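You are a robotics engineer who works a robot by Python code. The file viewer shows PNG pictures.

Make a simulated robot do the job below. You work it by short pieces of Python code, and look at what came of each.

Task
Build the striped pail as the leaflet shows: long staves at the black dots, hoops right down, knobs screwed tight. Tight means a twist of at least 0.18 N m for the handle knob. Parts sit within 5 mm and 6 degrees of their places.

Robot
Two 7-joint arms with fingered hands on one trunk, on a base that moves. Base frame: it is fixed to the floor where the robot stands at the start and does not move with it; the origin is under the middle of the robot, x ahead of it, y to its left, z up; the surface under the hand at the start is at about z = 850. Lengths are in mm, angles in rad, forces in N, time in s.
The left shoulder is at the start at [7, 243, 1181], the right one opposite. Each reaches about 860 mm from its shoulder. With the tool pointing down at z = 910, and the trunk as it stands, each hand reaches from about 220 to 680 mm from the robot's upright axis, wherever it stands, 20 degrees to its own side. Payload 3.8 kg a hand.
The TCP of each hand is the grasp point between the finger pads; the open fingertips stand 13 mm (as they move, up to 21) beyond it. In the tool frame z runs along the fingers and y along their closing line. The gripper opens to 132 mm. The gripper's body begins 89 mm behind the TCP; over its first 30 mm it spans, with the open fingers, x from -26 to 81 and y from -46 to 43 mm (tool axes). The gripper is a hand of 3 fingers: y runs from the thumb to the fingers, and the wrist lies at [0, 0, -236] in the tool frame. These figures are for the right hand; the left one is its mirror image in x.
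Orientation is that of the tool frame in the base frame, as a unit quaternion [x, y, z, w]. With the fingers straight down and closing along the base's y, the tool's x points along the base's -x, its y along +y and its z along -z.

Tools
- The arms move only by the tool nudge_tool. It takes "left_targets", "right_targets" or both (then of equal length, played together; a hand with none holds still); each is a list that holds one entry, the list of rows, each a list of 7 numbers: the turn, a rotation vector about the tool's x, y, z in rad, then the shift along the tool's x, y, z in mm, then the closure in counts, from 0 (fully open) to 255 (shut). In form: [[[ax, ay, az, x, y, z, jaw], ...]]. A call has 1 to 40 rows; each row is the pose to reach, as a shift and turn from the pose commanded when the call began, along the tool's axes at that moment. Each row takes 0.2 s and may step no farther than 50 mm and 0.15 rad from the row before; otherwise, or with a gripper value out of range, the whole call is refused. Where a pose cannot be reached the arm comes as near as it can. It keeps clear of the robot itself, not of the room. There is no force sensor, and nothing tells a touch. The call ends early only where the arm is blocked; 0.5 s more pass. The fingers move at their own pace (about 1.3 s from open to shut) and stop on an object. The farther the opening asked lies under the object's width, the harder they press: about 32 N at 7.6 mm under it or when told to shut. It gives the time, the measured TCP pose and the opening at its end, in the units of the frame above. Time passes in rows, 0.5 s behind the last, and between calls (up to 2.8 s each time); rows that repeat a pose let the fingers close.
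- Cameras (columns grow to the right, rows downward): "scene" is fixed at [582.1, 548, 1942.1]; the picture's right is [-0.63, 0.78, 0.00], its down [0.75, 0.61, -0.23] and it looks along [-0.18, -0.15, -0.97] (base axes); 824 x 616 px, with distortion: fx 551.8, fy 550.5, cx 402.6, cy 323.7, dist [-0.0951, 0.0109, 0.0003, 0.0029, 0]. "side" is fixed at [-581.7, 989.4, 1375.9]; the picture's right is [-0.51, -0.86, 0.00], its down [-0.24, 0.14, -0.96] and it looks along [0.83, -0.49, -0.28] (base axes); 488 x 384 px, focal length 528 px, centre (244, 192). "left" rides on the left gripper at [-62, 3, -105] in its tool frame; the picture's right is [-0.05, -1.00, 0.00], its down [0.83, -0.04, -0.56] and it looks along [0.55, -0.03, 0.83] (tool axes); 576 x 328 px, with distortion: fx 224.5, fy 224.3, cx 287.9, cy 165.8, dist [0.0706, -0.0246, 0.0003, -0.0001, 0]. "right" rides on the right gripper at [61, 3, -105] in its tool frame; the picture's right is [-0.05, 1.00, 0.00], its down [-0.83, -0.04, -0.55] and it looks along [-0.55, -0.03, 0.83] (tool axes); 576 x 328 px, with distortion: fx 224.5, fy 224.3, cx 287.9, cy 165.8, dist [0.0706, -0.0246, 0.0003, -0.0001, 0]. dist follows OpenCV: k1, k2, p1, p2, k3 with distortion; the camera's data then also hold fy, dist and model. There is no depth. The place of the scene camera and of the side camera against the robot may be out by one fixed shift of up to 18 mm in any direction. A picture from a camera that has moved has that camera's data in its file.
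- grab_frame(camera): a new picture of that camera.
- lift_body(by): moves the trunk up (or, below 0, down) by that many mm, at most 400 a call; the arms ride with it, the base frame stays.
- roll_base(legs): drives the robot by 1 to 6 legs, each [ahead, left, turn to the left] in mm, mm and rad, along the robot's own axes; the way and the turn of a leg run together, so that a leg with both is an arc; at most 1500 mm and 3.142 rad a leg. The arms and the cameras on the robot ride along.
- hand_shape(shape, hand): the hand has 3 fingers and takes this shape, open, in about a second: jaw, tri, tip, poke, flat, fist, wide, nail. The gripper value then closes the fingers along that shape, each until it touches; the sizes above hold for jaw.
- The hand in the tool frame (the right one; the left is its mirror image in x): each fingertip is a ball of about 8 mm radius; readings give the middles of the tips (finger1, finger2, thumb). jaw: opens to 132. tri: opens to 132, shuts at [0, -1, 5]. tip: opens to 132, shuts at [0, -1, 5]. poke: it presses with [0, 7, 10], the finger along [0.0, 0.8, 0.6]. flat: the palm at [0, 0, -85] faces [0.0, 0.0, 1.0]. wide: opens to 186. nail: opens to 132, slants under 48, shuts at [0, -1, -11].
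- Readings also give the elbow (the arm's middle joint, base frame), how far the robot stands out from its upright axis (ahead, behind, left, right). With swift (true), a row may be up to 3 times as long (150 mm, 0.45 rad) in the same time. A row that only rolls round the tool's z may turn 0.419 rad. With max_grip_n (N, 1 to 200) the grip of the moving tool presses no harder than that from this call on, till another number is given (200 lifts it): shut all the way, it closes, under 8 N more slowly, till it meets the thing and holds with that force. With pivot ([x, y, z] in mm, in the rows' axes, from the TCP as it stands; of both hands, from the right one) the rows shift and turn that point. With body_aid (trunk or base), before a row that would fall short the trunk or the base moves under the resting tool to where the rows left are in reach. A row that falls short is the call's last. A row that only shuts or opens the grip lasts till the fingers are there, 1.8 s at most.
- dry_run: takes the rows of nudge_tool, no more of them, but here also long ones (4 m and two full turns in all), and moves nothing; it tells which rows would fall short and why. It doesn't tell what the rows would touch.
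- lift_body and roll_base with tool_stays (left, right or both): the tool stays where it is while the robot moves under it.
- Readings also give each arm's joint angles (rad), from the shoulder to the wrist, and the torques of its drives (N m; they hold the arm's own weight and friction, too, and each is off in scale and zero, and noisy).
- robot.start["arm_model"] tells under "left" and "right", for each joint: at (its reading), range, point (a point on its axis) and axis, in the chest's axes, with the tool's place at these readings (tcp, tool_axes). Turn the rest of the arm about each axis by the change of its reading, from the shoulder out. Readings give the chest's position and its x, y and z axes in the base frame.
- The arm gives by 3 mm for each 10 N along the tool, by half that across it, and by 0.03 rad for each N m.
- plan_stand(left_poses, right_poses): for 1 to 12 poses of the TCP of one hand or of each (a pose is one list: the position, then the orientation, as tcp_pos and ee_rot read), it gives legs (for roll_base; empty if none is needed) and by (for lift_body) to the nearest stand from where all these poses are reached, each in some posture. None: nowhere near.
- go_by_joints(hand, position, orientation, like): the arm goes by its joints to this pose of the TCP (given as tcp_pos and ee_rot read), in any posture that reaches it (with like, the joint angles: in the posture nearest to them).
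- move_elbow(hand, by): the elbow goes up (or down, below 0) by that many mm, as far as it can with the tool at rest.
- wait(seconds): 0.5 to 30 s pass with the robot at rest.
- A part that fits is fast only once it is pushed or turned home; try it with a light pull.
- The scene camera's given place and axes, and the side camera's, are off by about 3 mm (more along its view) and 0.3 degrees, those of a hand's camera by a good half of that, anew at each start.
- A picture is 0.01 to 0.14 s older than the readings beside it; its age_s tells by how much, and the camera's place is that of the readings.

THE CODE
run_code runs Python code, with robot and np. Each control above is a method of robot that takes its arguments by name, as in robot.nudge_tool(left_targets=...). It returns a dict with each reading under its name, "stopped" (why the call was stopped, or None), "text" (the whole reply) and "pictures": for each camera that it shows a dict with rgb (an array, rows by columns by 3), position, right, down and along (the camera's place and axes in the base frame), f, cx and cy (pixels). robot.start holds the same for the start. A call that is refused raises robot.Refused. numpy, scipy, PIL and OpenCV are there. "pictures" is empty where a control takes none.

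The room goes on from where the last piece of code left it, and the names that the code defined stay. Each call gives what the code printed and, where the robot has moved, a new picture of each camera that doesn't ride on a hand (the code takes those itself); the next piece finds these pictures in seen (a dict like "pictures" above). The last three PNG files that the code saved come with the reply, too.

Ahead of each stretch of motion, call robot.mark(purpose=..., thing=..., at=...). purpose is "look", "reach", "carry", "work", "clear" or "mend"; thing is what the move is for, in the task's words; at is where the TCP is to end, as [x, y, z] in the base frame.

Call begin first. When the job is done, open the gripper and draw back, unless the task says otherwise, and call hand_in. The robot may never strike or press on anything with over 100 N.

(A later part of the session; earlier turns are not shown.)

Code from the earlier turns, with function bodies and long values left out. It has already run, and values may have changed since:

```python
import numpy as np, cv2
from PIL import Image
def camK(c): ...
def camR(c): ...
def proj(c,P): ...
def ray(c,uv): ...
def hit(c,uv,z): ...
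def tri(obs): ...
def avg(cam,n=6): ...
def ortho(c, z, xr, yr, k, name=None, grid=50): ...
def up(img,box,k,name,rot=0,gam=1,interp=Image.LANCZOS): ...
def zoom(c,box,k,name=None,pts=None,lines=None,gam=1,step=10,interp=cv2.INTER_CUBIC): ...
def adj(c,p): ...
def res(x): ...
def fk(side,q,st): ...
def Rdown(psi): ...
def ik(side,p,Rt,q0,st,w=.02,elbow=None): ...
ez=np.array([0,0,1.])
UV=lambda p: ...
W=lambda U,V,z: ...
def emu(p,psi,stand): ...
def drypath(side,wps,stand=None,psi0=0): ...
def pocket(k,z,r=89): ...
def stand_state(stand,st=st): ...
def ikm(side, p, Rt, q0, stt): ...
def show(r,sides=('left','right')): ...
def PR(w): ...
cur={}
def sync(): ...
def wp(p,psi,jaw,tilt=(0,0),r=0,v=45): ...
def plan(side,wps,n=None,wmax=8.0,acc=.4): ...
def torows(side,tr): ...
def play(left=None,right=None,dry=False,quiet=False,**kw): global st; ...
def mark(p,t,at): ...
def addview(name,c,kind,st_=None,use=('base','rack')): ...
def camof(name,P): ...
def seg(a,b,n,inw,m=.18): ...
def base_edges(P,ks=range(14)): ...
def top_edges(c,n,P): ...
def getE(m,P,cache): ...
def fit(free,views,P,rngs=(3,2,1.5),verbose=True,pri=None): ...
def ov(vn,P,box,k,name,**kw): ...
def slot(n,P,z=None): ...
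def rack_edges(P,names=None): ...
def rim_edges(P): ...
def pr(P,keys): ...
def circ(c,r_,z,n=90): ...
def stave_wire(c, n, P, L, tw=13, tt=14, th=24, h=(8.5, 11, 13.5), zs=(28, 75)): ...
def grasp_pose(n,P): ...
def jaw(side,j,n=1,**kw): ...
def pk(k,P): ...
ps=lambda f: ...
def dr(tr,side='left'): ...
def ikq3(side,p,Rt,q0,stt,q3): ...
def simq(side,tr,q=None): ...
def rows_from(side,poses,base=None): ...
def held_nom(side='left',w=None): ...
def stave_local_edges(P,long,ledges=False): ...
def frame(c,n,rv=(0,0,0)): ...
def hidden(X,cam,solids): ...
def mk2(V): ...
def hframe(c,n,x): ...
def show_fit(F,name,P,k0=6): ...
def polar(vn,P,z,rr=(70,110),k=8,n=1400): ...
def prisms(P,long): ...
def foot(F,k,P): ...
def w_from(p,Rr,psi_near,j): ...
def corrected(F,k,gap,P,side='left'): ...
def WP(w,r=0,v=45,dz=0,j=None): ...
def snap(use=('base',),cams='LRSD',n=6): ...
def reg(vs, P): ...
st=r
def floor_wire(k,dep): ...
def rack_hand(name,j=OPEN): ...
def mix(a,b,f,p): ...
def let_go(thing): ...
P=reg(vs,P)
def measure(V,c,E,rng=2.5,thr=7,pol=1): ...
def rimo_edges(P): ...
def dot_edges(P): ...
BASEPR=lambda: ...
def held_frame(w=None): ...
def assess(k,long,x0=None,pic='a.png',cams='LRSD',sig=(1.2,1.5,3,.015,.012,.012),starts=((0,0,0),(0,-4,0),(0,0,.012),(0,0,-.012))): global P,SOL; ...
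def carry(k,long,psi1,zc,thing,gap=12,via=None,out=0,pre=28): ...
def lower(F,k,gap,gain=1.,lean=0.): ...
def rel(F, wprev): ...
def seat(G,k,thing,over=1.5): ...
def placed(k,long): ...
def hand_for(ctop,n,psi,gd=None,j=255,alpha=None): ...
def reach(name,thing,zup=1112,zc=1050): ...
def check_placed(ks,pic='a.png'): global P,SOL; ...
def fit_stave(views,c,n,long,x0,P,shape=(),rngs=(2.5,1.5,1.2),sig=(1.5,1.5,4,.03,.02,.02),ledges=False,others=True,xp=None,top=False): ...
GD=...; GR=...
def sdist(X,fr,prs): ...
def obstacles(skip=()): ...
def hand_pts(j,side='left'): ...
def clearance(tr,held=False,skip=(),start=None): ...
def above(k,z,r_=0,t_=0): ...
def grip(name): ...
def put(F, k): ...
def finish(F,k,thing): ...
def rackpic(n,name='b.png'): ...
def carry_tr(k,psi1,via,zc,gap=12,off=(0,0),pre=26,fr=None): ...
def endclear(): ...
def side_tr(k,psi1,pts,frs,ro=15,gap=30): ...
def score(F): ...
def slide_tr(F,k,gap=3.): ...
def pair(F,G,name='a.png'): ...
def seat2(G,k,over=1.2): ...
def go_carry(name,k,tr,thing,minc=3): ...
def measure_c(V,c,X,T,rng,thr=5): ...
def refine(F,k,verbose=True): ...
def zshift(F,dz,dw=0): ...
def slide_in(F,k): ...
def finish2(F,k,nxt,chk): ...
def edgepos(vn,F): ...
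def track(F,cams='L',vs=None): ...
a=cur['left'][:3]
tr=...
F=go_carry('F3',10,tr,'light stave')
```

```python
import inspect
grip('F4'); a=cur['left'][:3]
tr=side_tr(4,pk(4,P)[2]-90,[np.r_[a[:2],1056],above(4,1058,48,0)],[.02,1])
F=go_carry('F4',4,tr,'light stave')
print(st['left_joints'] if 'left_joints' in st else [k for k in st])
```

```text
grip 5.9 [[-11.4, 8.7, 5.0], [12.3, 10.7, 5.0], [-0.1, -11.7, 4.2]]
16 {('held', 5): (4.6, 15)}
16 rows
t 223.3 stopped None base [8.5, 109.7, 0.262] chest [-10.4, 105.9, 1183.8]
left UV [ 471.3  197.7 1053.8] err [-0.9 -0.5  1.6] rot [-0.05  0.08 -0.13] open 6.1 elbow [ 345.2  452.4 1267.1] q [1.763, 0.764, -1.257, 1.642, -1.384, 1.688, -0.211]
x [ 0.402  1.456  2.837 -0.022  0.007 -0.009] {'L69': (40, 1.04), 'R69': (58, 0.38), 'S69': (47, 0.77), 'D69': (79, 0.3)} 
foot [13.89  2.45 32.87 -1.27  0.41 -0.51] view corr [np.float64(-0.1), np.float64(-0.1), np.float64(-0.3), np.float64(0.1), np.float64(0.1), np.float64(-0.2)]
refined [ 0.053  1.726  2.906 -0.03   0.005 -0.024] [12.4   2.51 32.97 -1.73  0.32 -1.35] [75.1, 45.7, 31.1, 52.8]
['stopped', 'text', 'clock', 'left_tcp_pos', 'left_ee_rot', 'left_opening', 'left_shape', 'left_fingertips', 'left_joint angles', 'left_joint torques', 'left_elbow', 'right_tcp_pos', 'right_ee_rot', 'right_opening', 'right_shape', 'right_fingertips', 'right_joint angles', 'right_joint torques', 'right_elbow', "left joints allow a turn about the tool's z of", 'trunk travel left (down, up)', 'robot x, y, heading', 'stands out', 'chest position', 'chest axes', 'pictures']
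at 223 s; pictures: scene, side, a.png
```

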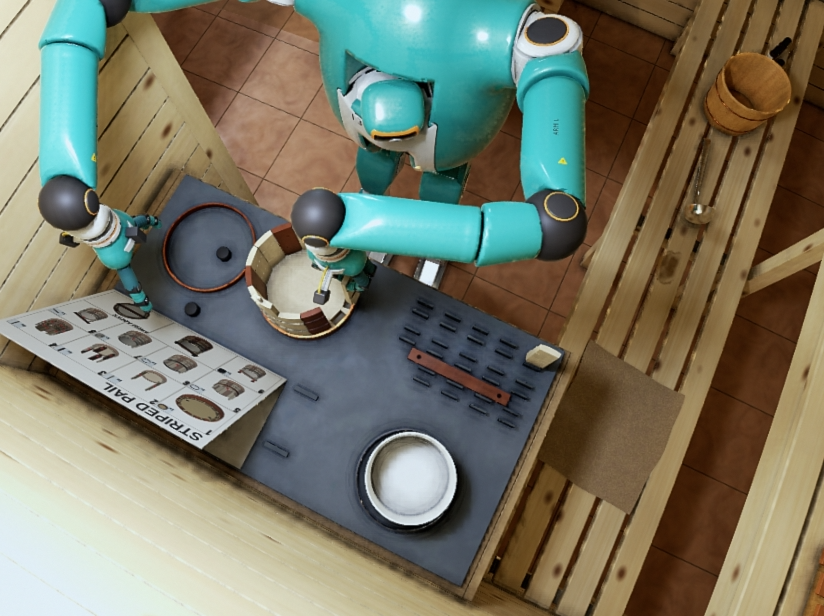

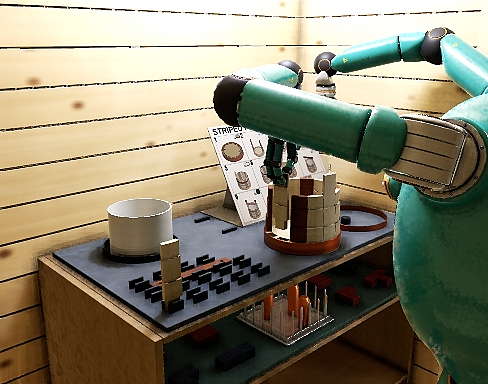

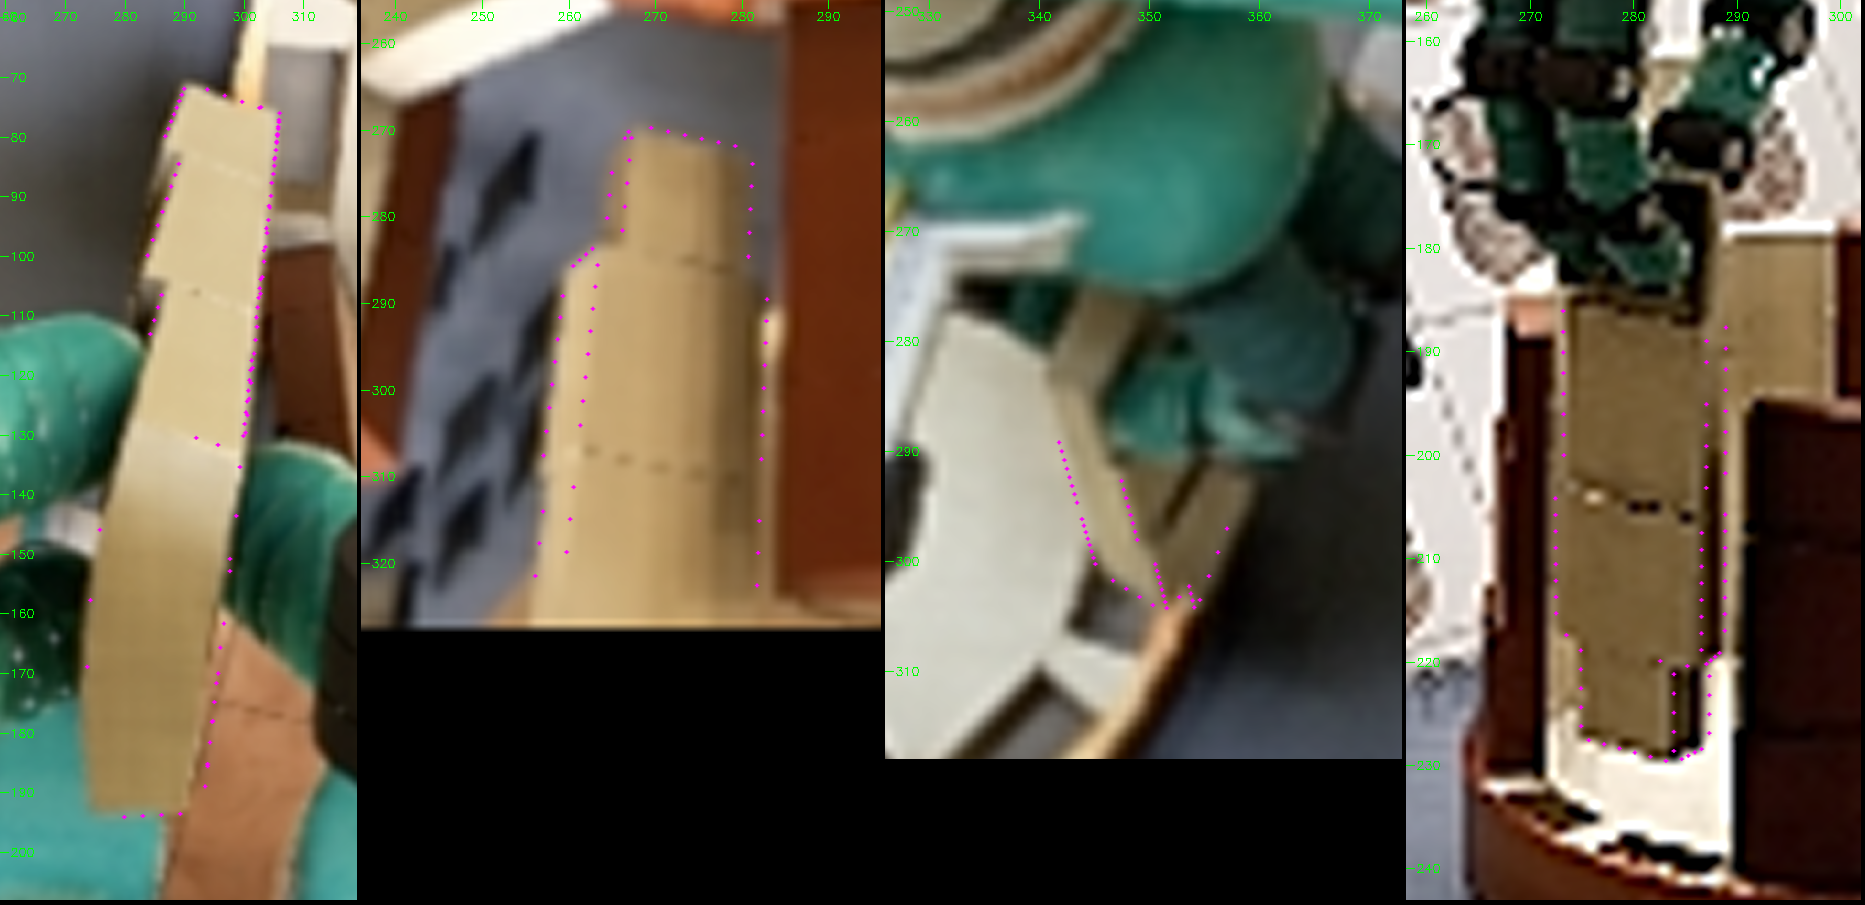

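```python
G=finish2(zshift(F,.3),4,'F5',[5,4]); print(G if isinstance(G,str) else 'check')
```

```text
mouth [ 0.35 -1.14  1.68 -0.29 -0.08 -0.07] [0.62]
tq [11.63, 3.85, 1.87, -0.98, 0.2, 0.08, -0.12]
in [-1.   -1.38 -0.68 -0.   -0.18 -0.11] [-0.1] [-4.45 -1.39 -3.98  0.03]
CHECK in
check
at 226 s; pictures: scene, side, c.png
```

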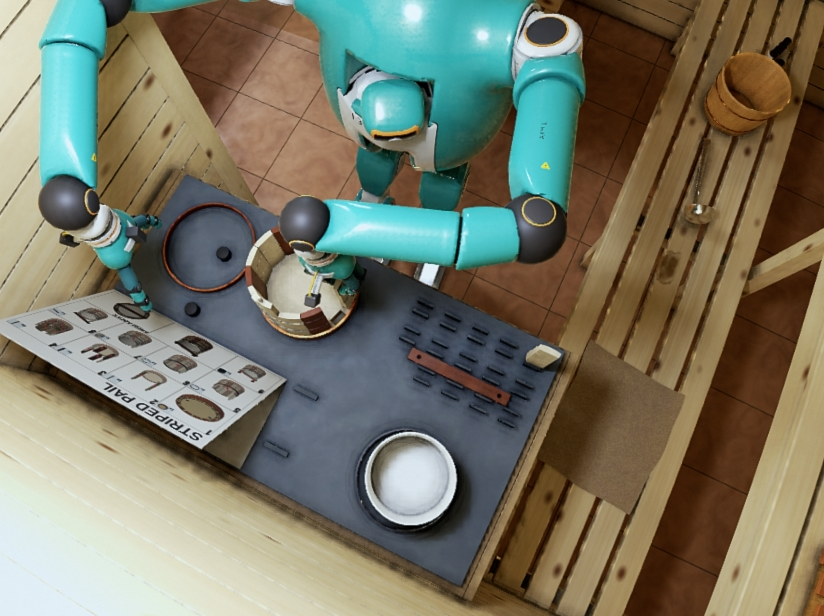

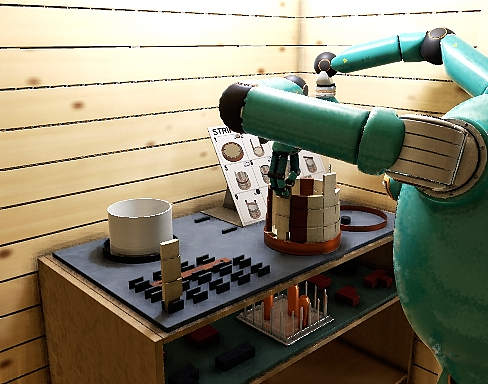

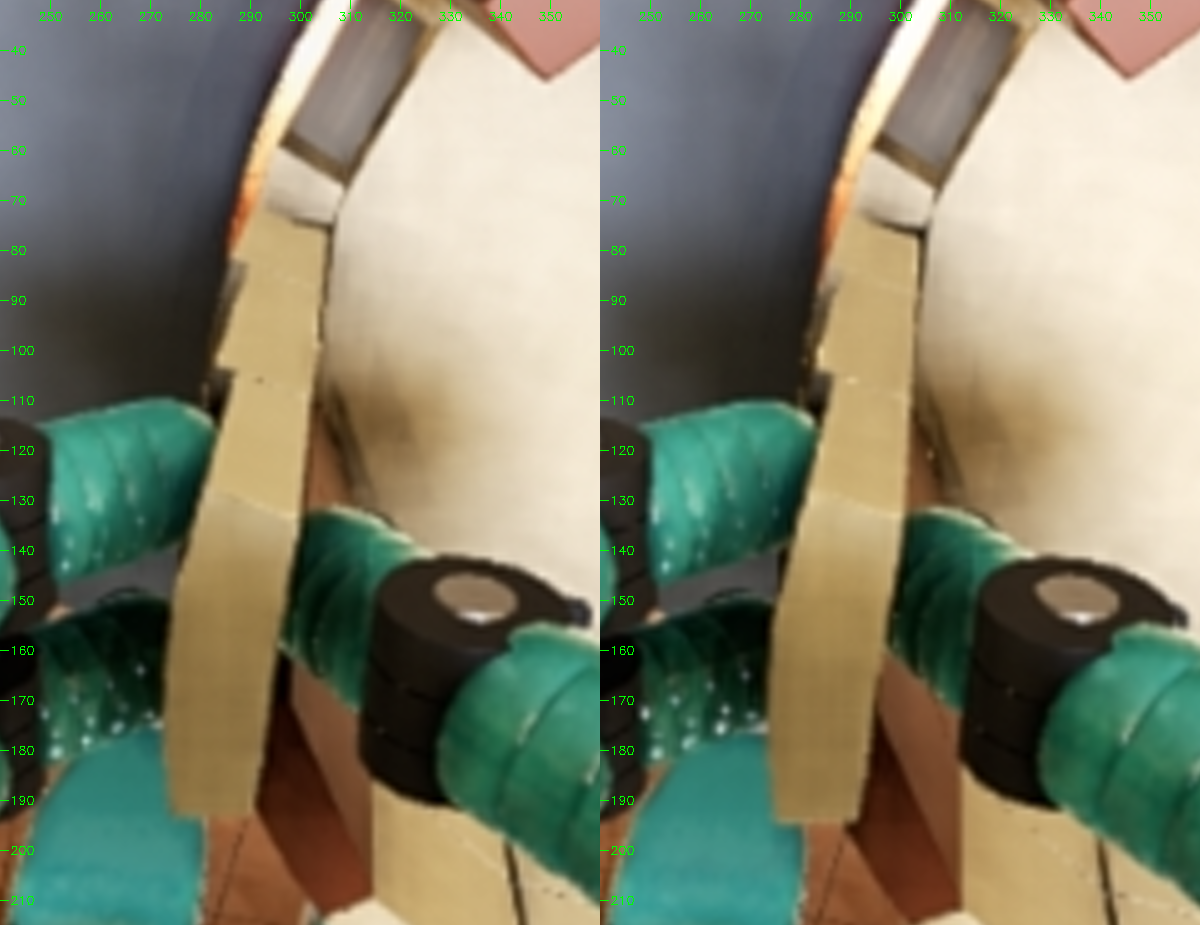

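```python
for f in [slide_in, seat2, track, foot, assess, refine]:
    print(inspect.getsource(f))
print(st['left_joint torques'], st['left_tcp_pos'], cur['left'])
F2=assess(4,False,pic=None); F2=refine(F2,4,False); print('refined',F2['x'],foot(F2,4,P),score(F2)); show_fit(F2,'a.png',P)
```

```text
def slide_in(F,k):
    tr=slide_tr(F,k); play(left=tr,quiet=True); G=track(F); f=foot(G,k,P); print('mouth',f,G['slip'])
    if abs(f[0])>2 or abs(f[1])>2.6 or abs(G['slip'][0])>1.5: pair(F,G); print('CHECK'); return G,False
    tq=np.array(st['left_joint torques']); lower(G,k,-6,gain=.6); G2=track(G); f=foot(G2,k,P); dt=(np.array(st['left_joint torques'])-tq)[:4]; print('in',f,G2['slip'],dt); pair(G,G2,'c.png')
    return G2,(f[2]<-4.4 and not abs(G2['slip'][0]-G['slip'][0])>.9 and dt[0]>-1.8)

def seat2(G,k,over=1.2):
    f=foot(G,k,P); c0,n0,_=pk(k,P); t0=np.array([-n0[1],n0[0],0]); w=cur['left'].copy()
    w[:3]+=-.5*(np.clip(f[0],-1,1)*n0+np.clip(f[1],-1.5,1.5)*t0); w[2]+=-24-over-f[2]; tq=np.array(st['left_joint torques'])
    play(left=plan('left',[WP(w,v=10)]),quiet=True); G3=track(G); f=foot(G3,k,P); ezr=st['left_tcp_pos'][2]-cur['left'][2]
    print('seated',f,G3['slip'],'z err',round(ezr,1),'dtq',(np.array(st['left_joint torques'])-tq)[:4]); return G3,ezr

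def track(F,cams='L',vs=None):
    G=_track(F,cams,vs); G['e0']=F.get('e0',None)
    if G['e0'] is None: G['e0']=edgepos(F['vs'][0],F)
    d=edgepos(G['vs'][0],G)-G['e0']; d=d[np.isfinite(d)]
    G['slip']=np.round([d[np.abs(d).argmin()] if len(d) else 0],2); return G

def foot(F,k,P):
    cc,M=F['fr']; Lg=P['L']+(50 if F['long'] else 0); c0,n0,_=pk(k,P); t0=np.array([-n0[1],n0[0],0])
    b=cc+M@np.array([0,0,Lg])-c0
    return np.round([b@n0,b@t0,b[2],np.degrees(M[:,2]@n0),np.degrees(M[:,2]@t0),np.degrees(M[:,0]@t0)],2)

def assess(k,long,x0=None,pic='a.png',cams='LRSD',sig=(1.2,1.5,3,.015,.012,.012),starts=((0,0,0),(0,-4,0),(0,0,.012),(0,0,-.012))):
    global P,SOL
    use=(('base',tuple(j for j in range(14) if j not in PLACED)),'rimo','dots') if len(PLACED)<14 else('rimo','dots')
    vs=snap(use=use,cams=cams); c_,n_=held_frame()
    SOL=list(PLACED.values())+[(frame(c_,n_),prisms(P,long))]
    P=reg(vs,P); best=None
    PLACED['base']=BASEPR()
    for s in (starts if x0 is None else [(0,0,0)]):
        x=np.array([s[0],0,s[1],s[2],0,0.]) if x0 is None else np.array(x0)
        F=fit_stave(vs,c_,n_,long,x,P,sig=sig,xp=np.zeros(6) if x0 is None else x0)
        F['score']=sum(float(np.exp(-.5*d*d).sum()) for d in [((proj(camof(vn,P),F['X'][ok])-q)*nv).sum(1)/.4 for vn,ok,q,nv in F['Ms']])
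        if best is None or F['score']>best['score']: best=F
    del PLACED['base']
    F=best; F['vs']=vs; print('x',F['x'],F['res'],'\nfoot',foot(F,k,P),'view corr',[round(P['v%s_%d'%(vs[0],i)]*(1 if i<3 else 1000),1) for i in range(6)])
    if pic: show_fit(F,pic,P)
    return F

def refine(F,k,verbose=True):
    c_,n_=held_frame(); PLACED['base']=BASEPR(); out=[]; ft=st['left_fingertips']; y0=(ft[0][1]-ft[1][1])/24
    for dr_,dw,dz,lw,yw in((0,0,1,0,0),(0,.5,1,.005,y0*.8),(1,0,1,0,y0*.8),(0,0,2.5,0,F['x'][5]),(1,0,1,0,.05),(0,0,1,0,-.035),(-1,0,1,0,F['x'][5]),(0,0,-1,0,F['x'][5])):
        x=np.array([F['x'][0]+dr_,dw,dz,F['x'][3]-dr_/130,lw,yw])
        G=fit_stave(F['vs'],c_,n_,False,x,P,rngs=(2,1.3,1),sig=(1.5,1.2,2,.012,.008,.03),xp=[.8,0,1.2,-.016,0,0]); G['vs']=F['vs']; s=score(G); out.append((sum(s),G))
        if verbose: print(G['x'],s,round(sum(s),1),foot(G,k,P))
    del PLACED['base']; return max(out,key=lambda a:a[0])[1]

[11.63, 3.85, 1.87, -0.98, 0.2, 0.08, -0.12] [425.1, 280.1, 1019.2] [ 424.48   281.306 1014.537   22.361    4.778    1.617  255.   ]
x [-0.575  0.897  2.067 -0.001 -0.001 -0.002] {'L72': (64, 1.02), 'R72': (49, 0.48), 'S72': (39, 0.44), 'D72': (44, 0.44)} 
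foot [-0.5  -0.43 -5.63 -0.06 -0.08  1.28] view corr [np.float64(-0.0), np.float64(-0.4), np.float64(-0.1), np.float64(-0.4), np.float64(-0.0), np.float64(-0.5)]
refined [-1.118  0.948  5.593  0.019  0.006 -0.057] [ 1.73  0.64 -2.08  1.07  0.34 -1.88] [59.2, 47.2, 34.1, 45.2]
at 226 s; pictures: a.png
```

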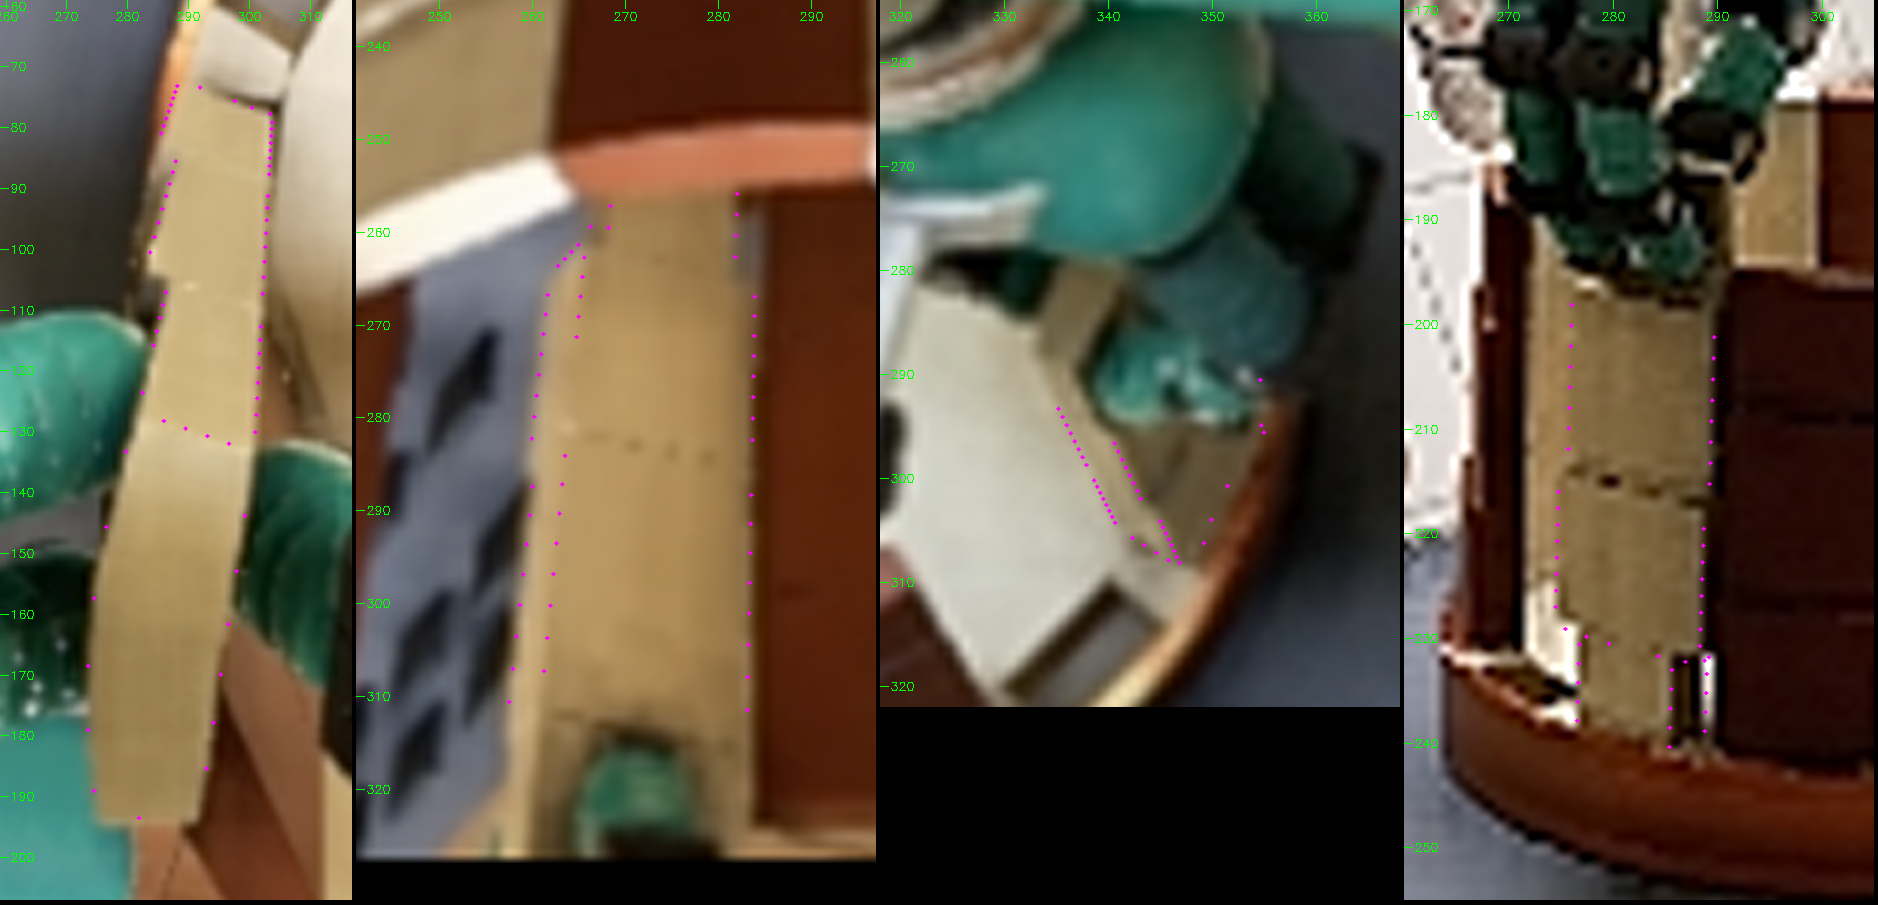

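```python
vs=F2['vs']
def pocket(k,dz=0):
    a=np.radians(P['byaw']+k*360/14); n=np.array([np.cos(a),np.sin(a),0]); t=np.array([-n[1],n[0],0]); c=np.array([P['bx'],P['by'],P['bz']+dz]); h=P['phw']
    return np.array([c+n*r_+t*w for r_,w in((P['rin'],-h),(P['rin'],h),(95,h),(95,-h),(P['rin'],-h))])
ims=[]
for vn,k_ in zip(vs,(14,0,22,22)):
    if not k_: continue
    c=camof(vn,P); cam={'L':'left','S':'scene','D':'side'}[vn[0]]
    c=dict(c); c['rgb']=avg(cam,12)['rgb']
    m=proj(c,pocket(4)[:4]).mean(0); h=440/k_
    if vn[0]=='L': m=m+[0,-8]
    box=(m[0]-h*.7,m[1]-h,m[0]+h*.7,m[1]+h)
    a_=zoom(c,box,k_,lines=[pocket(4),pocket(3)],gam=.8); b_=zoom(c,box,k_,gam=.8)
    ims.append(np.vstack([cv2.resize(a_,(500,700)),cv2.resize(b_,(500,700))]))
Image.fromarray(np.hstack(ims)).save('a.png')
```

```text
at 226 s; pictures: a.png
```

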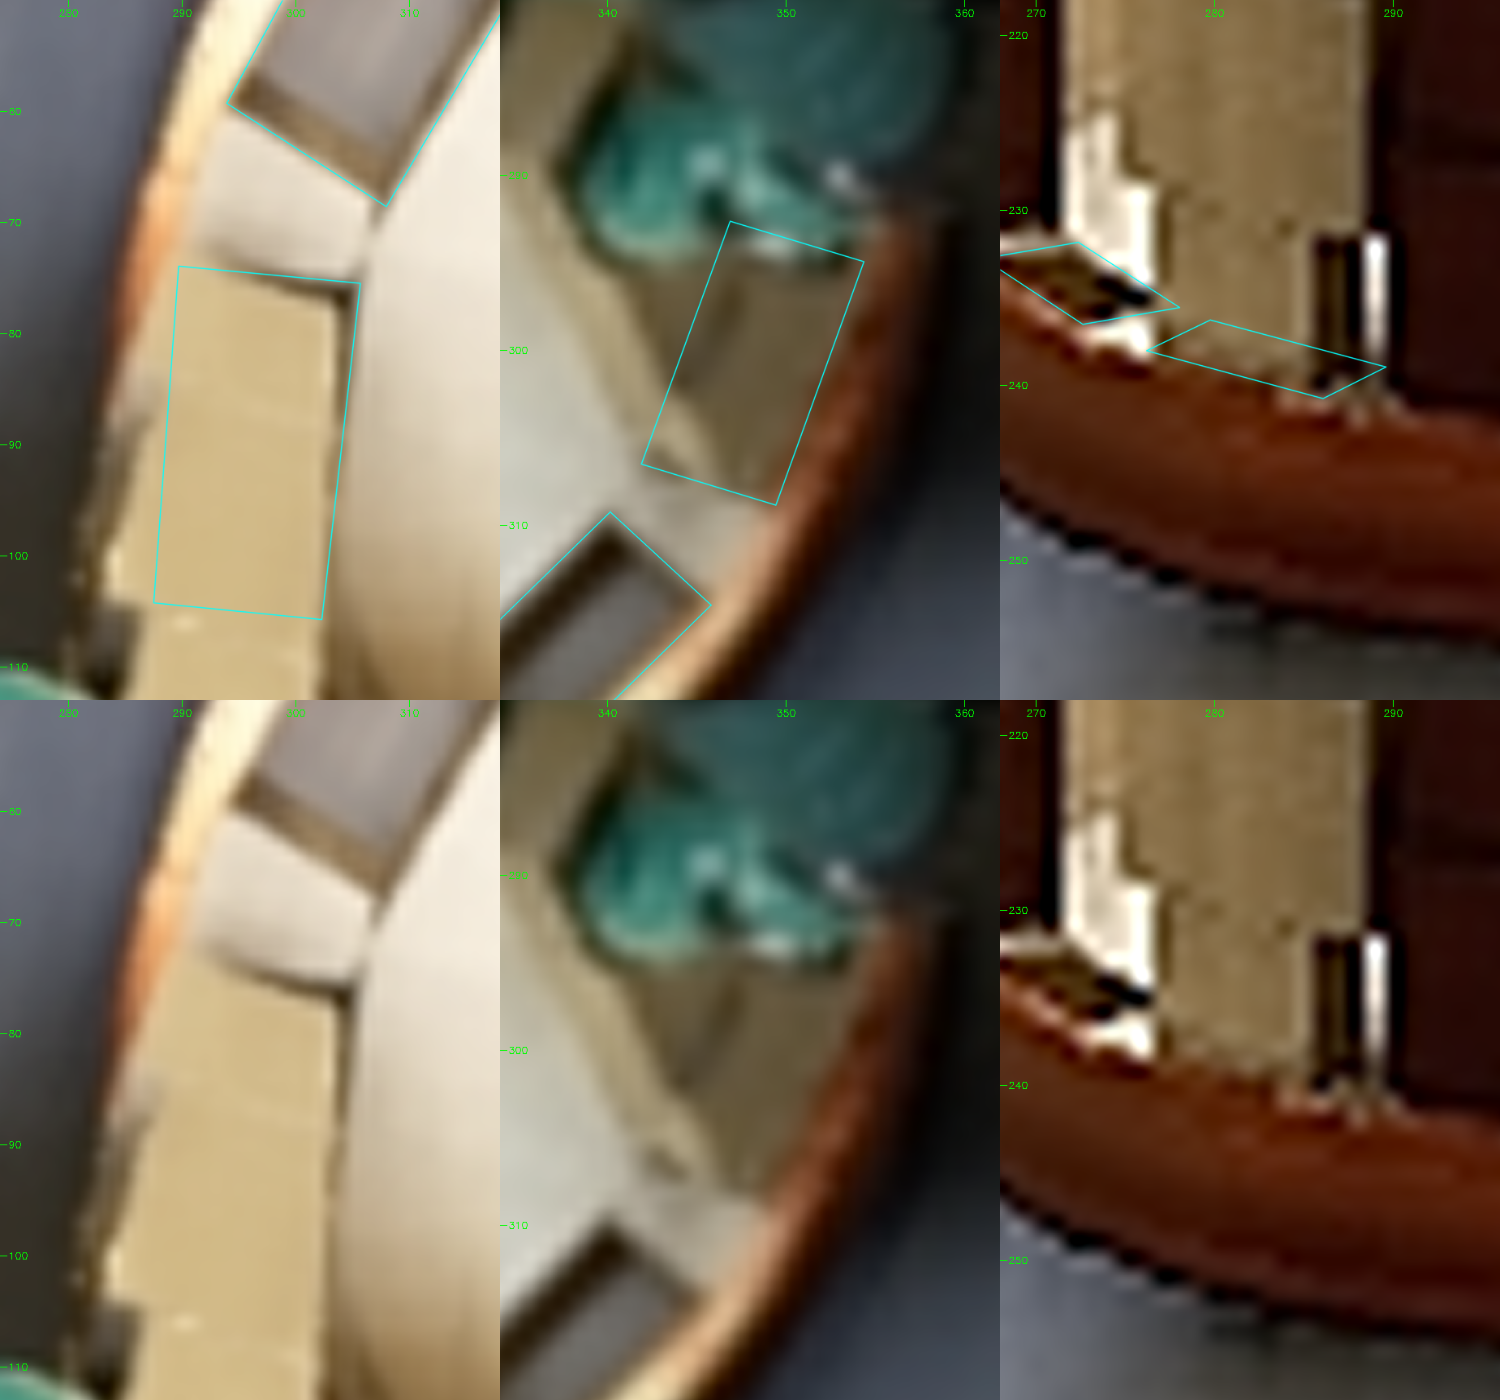

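```python
w=cur['left'].copy(); w[2]+=6.2
mark('mend','light stave',w)
play(left=np.array([WP(w,dz=-2.5)['w'],w]))
print(st['left_joint torques'])
F3=assess(4,False,pic=None); F3=refine(F3,4,True); print('refined',F3['x'],foot(F3,4,P),score(F3)); show_fit(F3,'a.png',P)
def pocketpic(vs,k,name='b.png'):
    ims=[]
    for vn in vs:
        if vn[0]=='R': continue
        k_={'L':14,'S':22,'D':22}[vn[0]]
        c=camof(vn,P); cam={'L':'left','S':'scene','D':'side'}[vn[0]]
        c=dict(c); c['rgb']=avg(cam,12)['rgb']
        m=proj(c,pocket(k)[:4]).mean(0); h=440/k_
        if vn[0]=='L': m=m+[0,-8]
        box=(m[0]-h*.7,m[1]-h,m[0]+h*.7,m[1]+h)
        a_=zoom(c,box,k_,lines=[pocket(k),pocket(k-1)],gam=.8); b_=zoom(c,box,k_,gam=.8)
        ims.append(np.vstack([cv2.resize(a_,(500,700)),cv2.resize(b_,(500,700))]))
    Image.fromarray(np.hstack(ims)).save(name)
pocketpic(F3['vs'],4)
```

```text
2 rows
t 227.4 stopped None base [8.5, 109.7, 0.262] chest [-9.8, 106.2, 1183.0]
left UV [ 474.9  183.1 1020.4] err [-1.   1.  -0.3] rot [ 0.13  0.18 -0.19] open 7.0 elbow [ 353.9  432.4 1255.3] q [1.763, 0.698, -1.323, 1.613, -1.422, 1.646, -0.168]
[16.68, 5.79, 6.05, -1.24, -0.09, 0.06, -0.06]
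x [-0.211  1.135  0.014  0.012 -0.004  0.012] {'L73': (79, 0.47), 'R73': (58, 0.59), 'S73': (39, 0.44), 'D73': (51, 0.33)} 
foot [ 1.71 -0.55 -1.47  0.7  -0.23  2.07] view corr [np.float64(0.4), np.float64(-0.2), np.float64(-0.5), np.float64(-0.1), np.float64(-0.4), np.float64(-0.2)]
[ 1.016  1.514  1.29   0.011 -0.001 -0.051] [57.2, 44.2, 37.9, 50.0] 189.3 [ 2.73  0.34 -0.2   0.62 -0.03 -1.55]
[-0.362  0.863  1.221  0.    -0.002 -0.018] [29.9, 41.9, 4.3, 43.3] 119.4 [-0.14 -0.55 -0.27  0.   -0.12  0.34]
[ 1.018  1.503  1.225  0.011 -0.    -0.052] [57.9, 44.0, 38.3, 50.3] 190.5 [ 2.75  0.4  -0.26  0.63 -0.   -1.58]
[-0.175  1.419  0.848  0.012 -0.008  0.012] [72.8, 42.5, 29.4, 42.1] 186.8 [ 1.69 -0.84 -0.63  0.68 -0.46  2.06]
[-0.052  1.441  0.908  0.01  -0.008  0.008] [68.7, 41.1, 29.0, 40.1] 178.9 [ 1.64 -0.78 -0.58  0.61 -0.45  1.86]
[ 0.78   1.196  0.974  0.011  0.002 -0.039] [46.6, 42.4, 33.3, 44.2] 166.5 [ 2.52  0.38 -0.51  0.63  0.12 -0.84]
[ 0.473  1.186  0.204  0.011 -0.    -0.022] [47.0, 42.1, 31.6, 42.4] 163.1 [ 2.25  0.05 -1.28  0.64 -0.01  0.11]
[-0.25   0.81   1.022  0.012  0.001  0.014] [54.9, 42.0, 29.9, 41.3] 168.1 [ 1.66 -0.14 -0.46  0.69  0.07  2.2 ]
refined [ 1.018  1.503  1.225  0.011 -0.    -0.052] [ 2.75  0.4  -0.26  0.63 -0.   -1.58] [57.9, 44.0, 38.3, 50.3]
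at 227 s; pictures: scene, side, a.png, b.png
```

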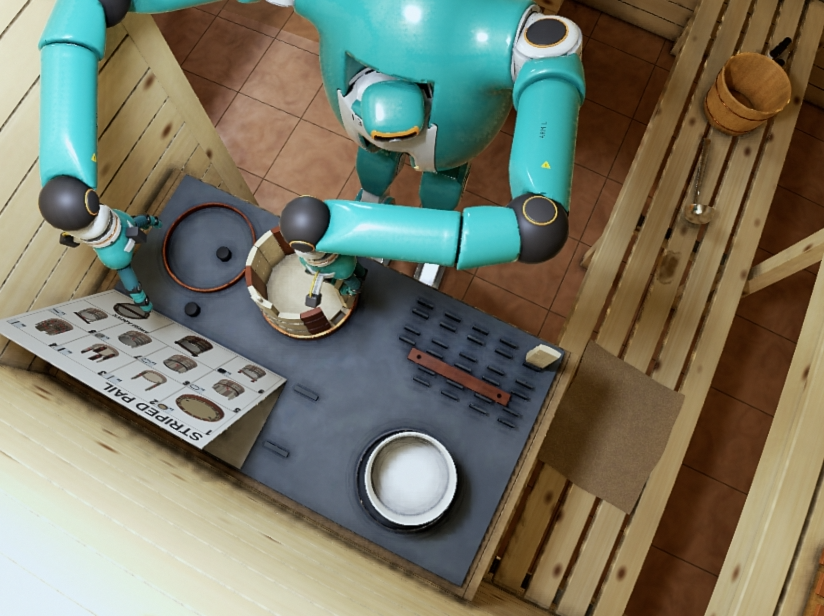

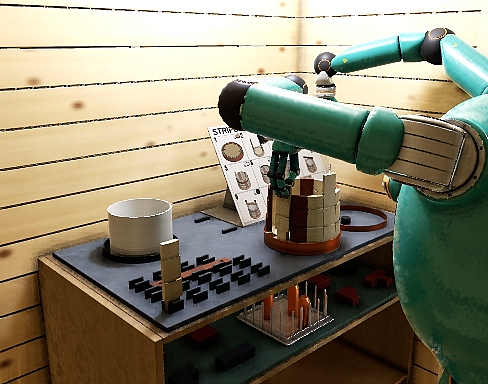

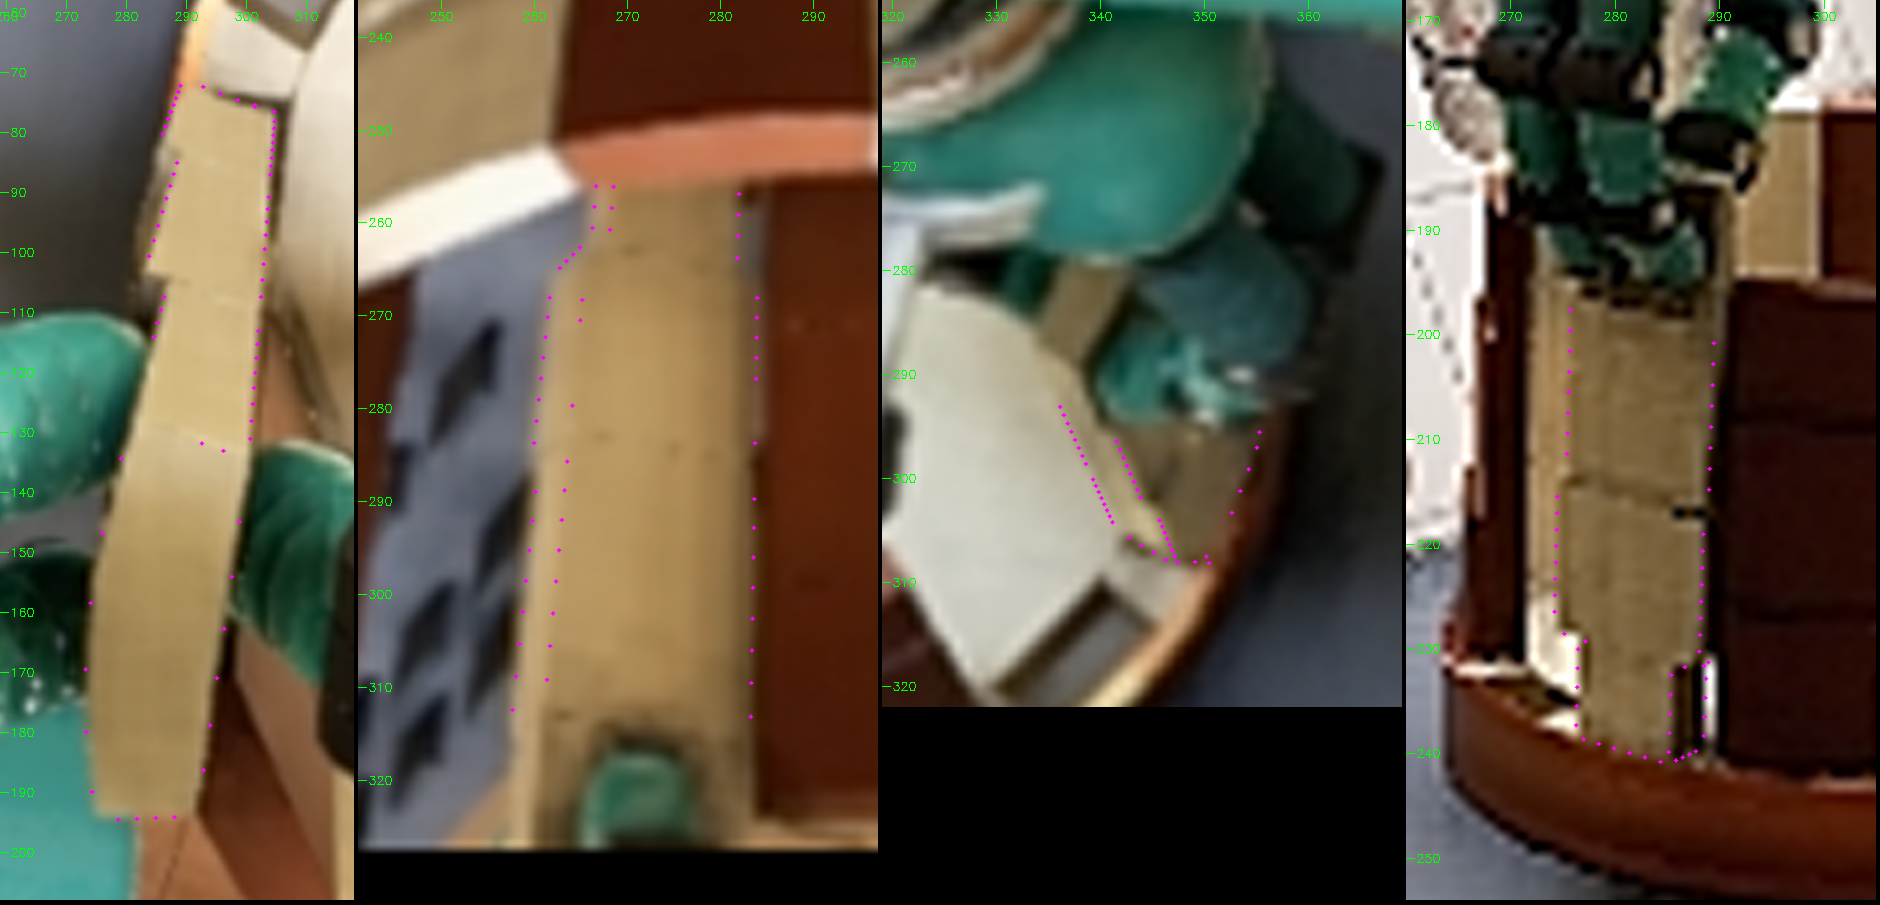

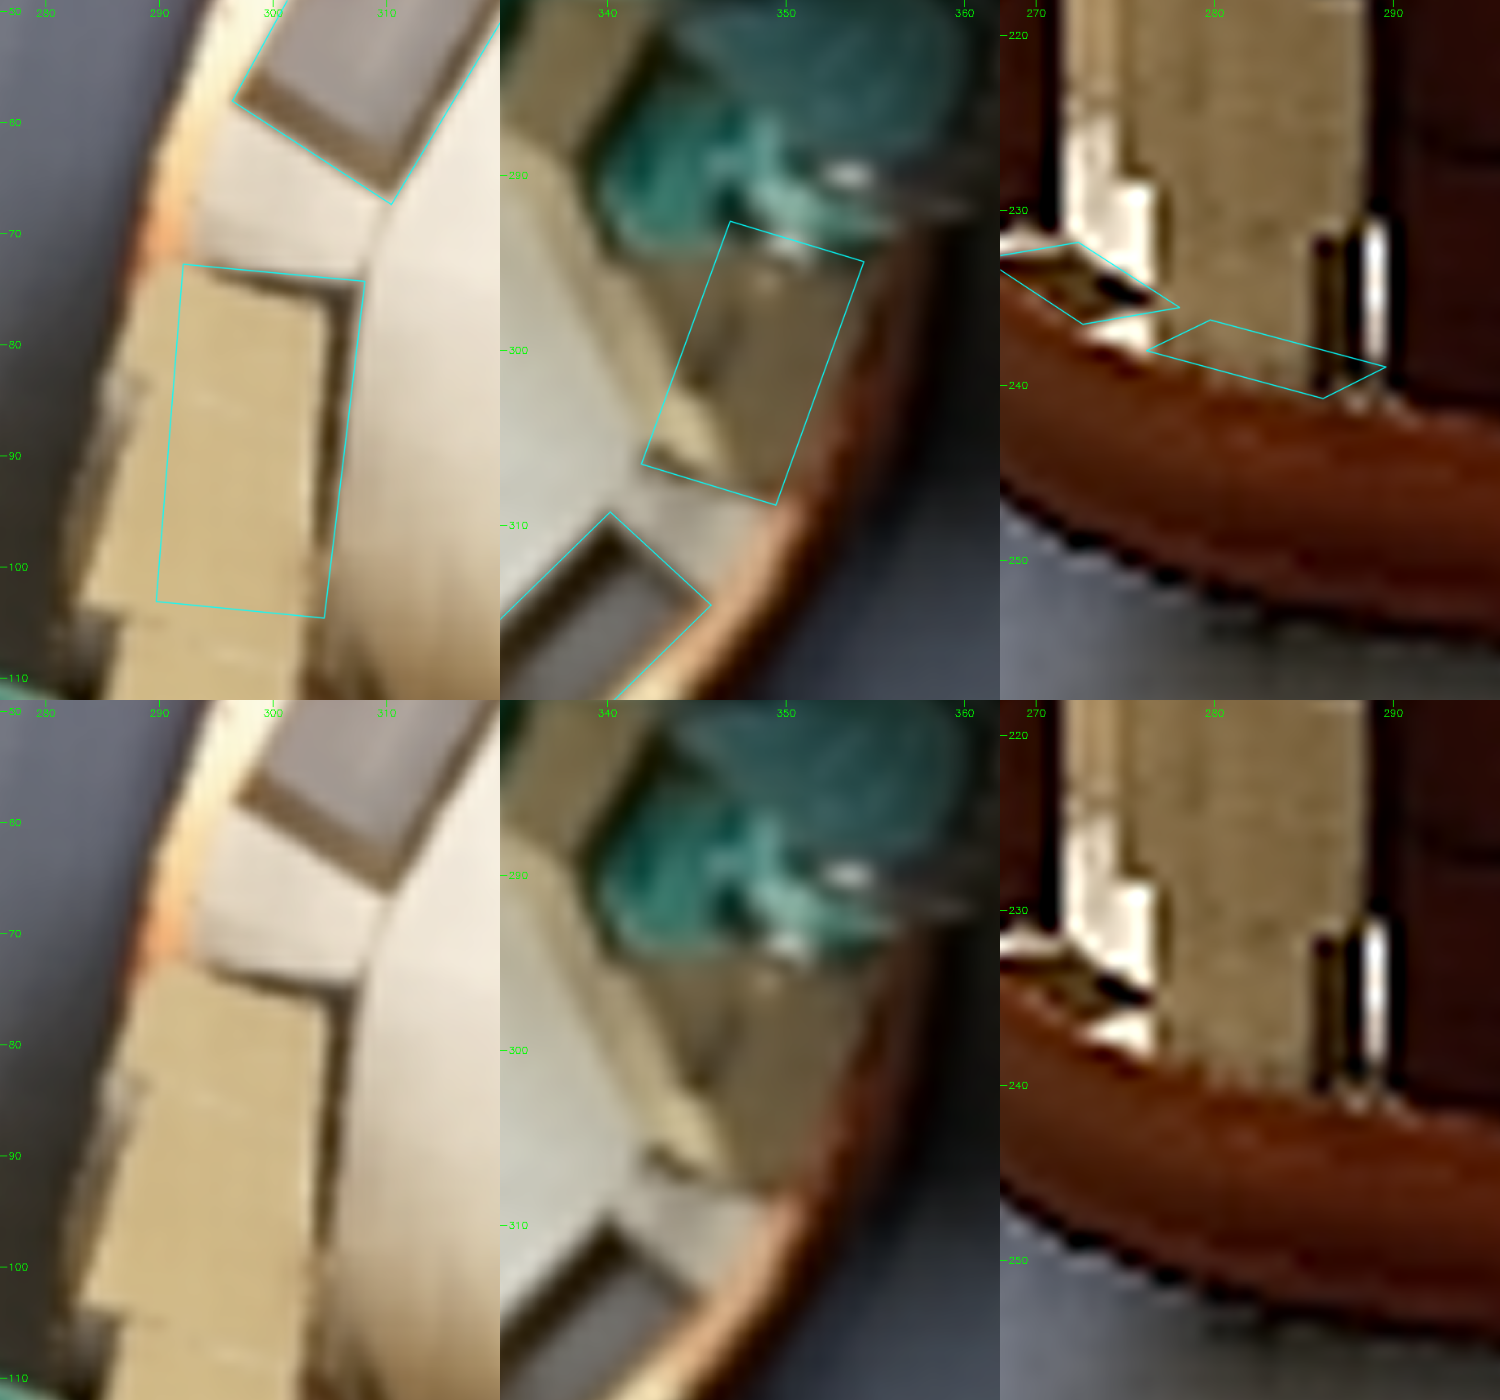

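```python
c0,n0,_=pk(4,P); w=cur['left'].copy(); w[:3]+=-n0*2.6+ez*.8
play(left=np.array([w,w]))
G=track(F3); print(foot(G,4,P),G['slip'],st['left_joint torques'])
pocketpic(G['vs'],4)
```

```text
2 rows
t 227.8 stopped None base [8.5, 109.7, 0.262] chest [-10.0, 106.1, 1183.2]
left UV [ 475.3  180.  1021.2] err [-0.8  0.5 -0.3] rot [ 0.13  0.18 -0.19] open 7.0 elbow [ 353.3  430.3 1256.4] q [1.765, 0.691, -1.323, 1.607, -1.421, 1.648, -0.166]
[ 0.35  0.48  0.69  0.69 -0.16 -1.54] [-0.] [16.31, 5.0, 5.97, -1.56, -0.12, 0.06, -0.03]
at 228 s; pictures: scene, side, b.png
```

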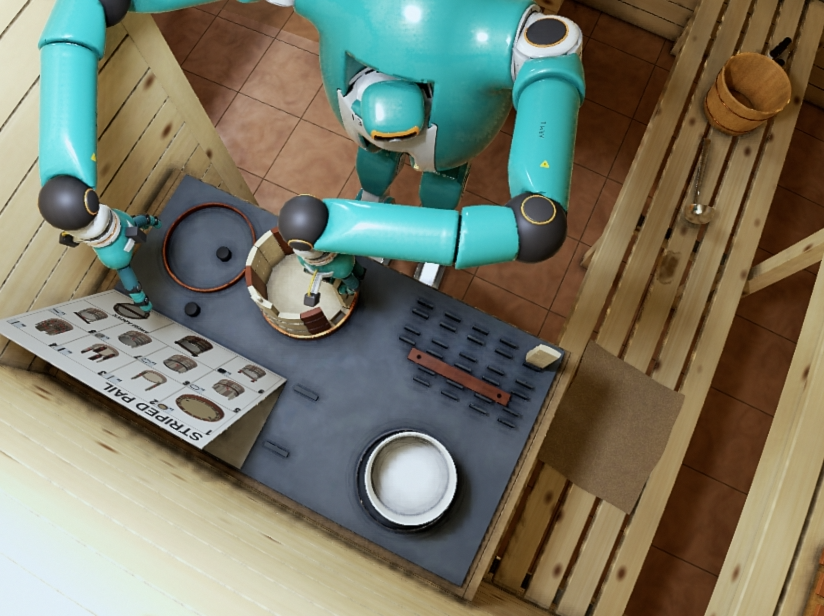

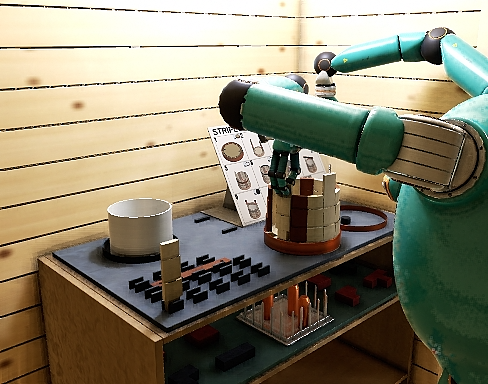

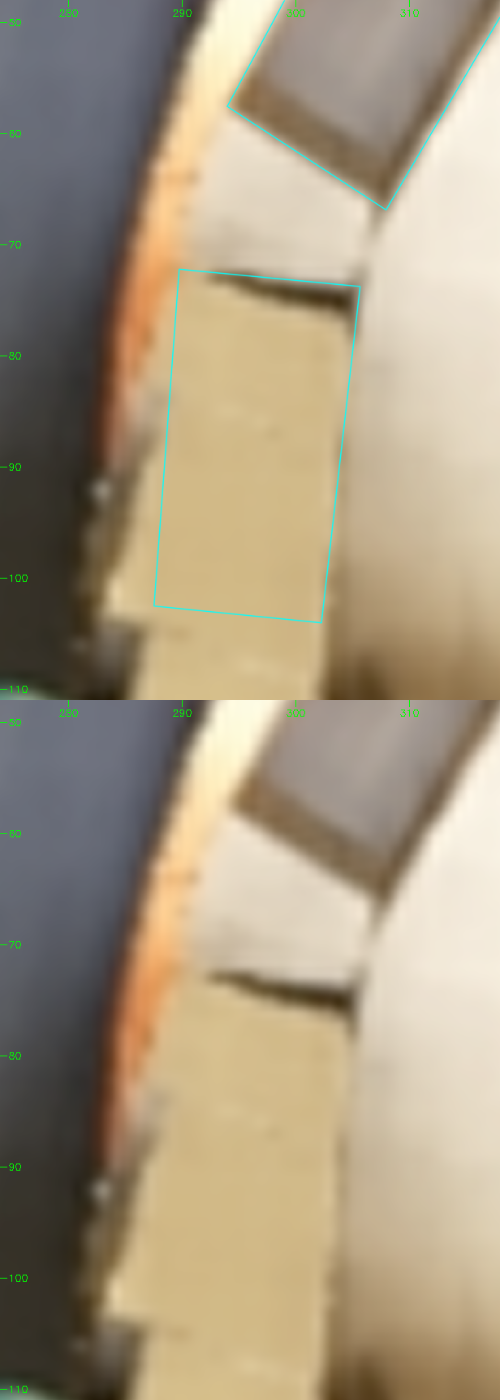

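```python
mark('carry','light stave',pk(4,P)[0]+pk(4,P)[1]*GR+ez*(P['L']-24-GD))
t0=np.array([-n0[1],n0[0],0]); tq=np.array(st['left_joint torques'])
w=cur['left'].copy(); w[:3]+=-.5*t0
play(left=np.array([WP(w,dz=d)['w'] for d in(-1,-3.5,-6.5)]))
G2=track(G); f=foot(G2,4,P); print(f,G2['slip'],np.array(st['left_joint torques'])-tq)
if f[2]<-4.2:
    G3,e=seat2(G2,4)
    if e<4 and not st['stopped']:
        let_go('light stave'); placed(4,False); print(reach('F5','light stave')); check_placed([5,4]); rackpic('F5')
else: pocketpic(G2['vs'],4)
```

```text
3 rows
t 228.8 stopped None base [8.5, 109.7, 0.262] chest [-10.1, 106.2, 1183.2]
left UV [ 476.5  180.1 1016.7] err [-0.2  0.6  1.7] rot [-0.08  0.02 -0.19] open 7.0 elbow [ 352.4  433.9 1253.8] q [1.756, 0.689, -1.328, 1.607, -1.429, 1.639, -0.166]
[ 0.4  -0.38 -4.51  0.65 -0.12 -1.54] [0.09] [-0.47 -0.24 -0.34  0.51 -0.08 -0.09 -0.03]
seated [ -0.01  -0.04 -24.62   0.62  -0.09  -1.54] [0.05] z err 1.8 dtq [-1.73 -0.76 -1.32  0.14]
19 rows
t 235.6 stopped None base [8.5, 109.7, 0.262] chest [-8.3, 107.3, 1182.6]
left UV [422.9 557.5 990.5] err [ 0.9 -0.8  0.4] rot [-0.04 -0.12 -0.18] open 36.2 elbow [ 151.1  642.3 1264.3] q [1.464, 1.614, -1.386, 1.742, -1.34, 1.468, 0.38]
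True
base moved (scene cam) [0.04 0.04 0.09]
5 foot [ -0.91   0.33 -24.42  -0.15   0.14   1.04] {'R77': (88, 0.41), 'S77': (45, 0.46), 'D77': (73, 0.27)}
4 foot [ -0.09   0.45 -24.26   0.06   0.06   0.26] {'R77': (73, 0.25), 'S77': (98, 0.19), 'D77': (73, 0.26)}
at 236 s; pictures: scene, side, a.png, b.png
```

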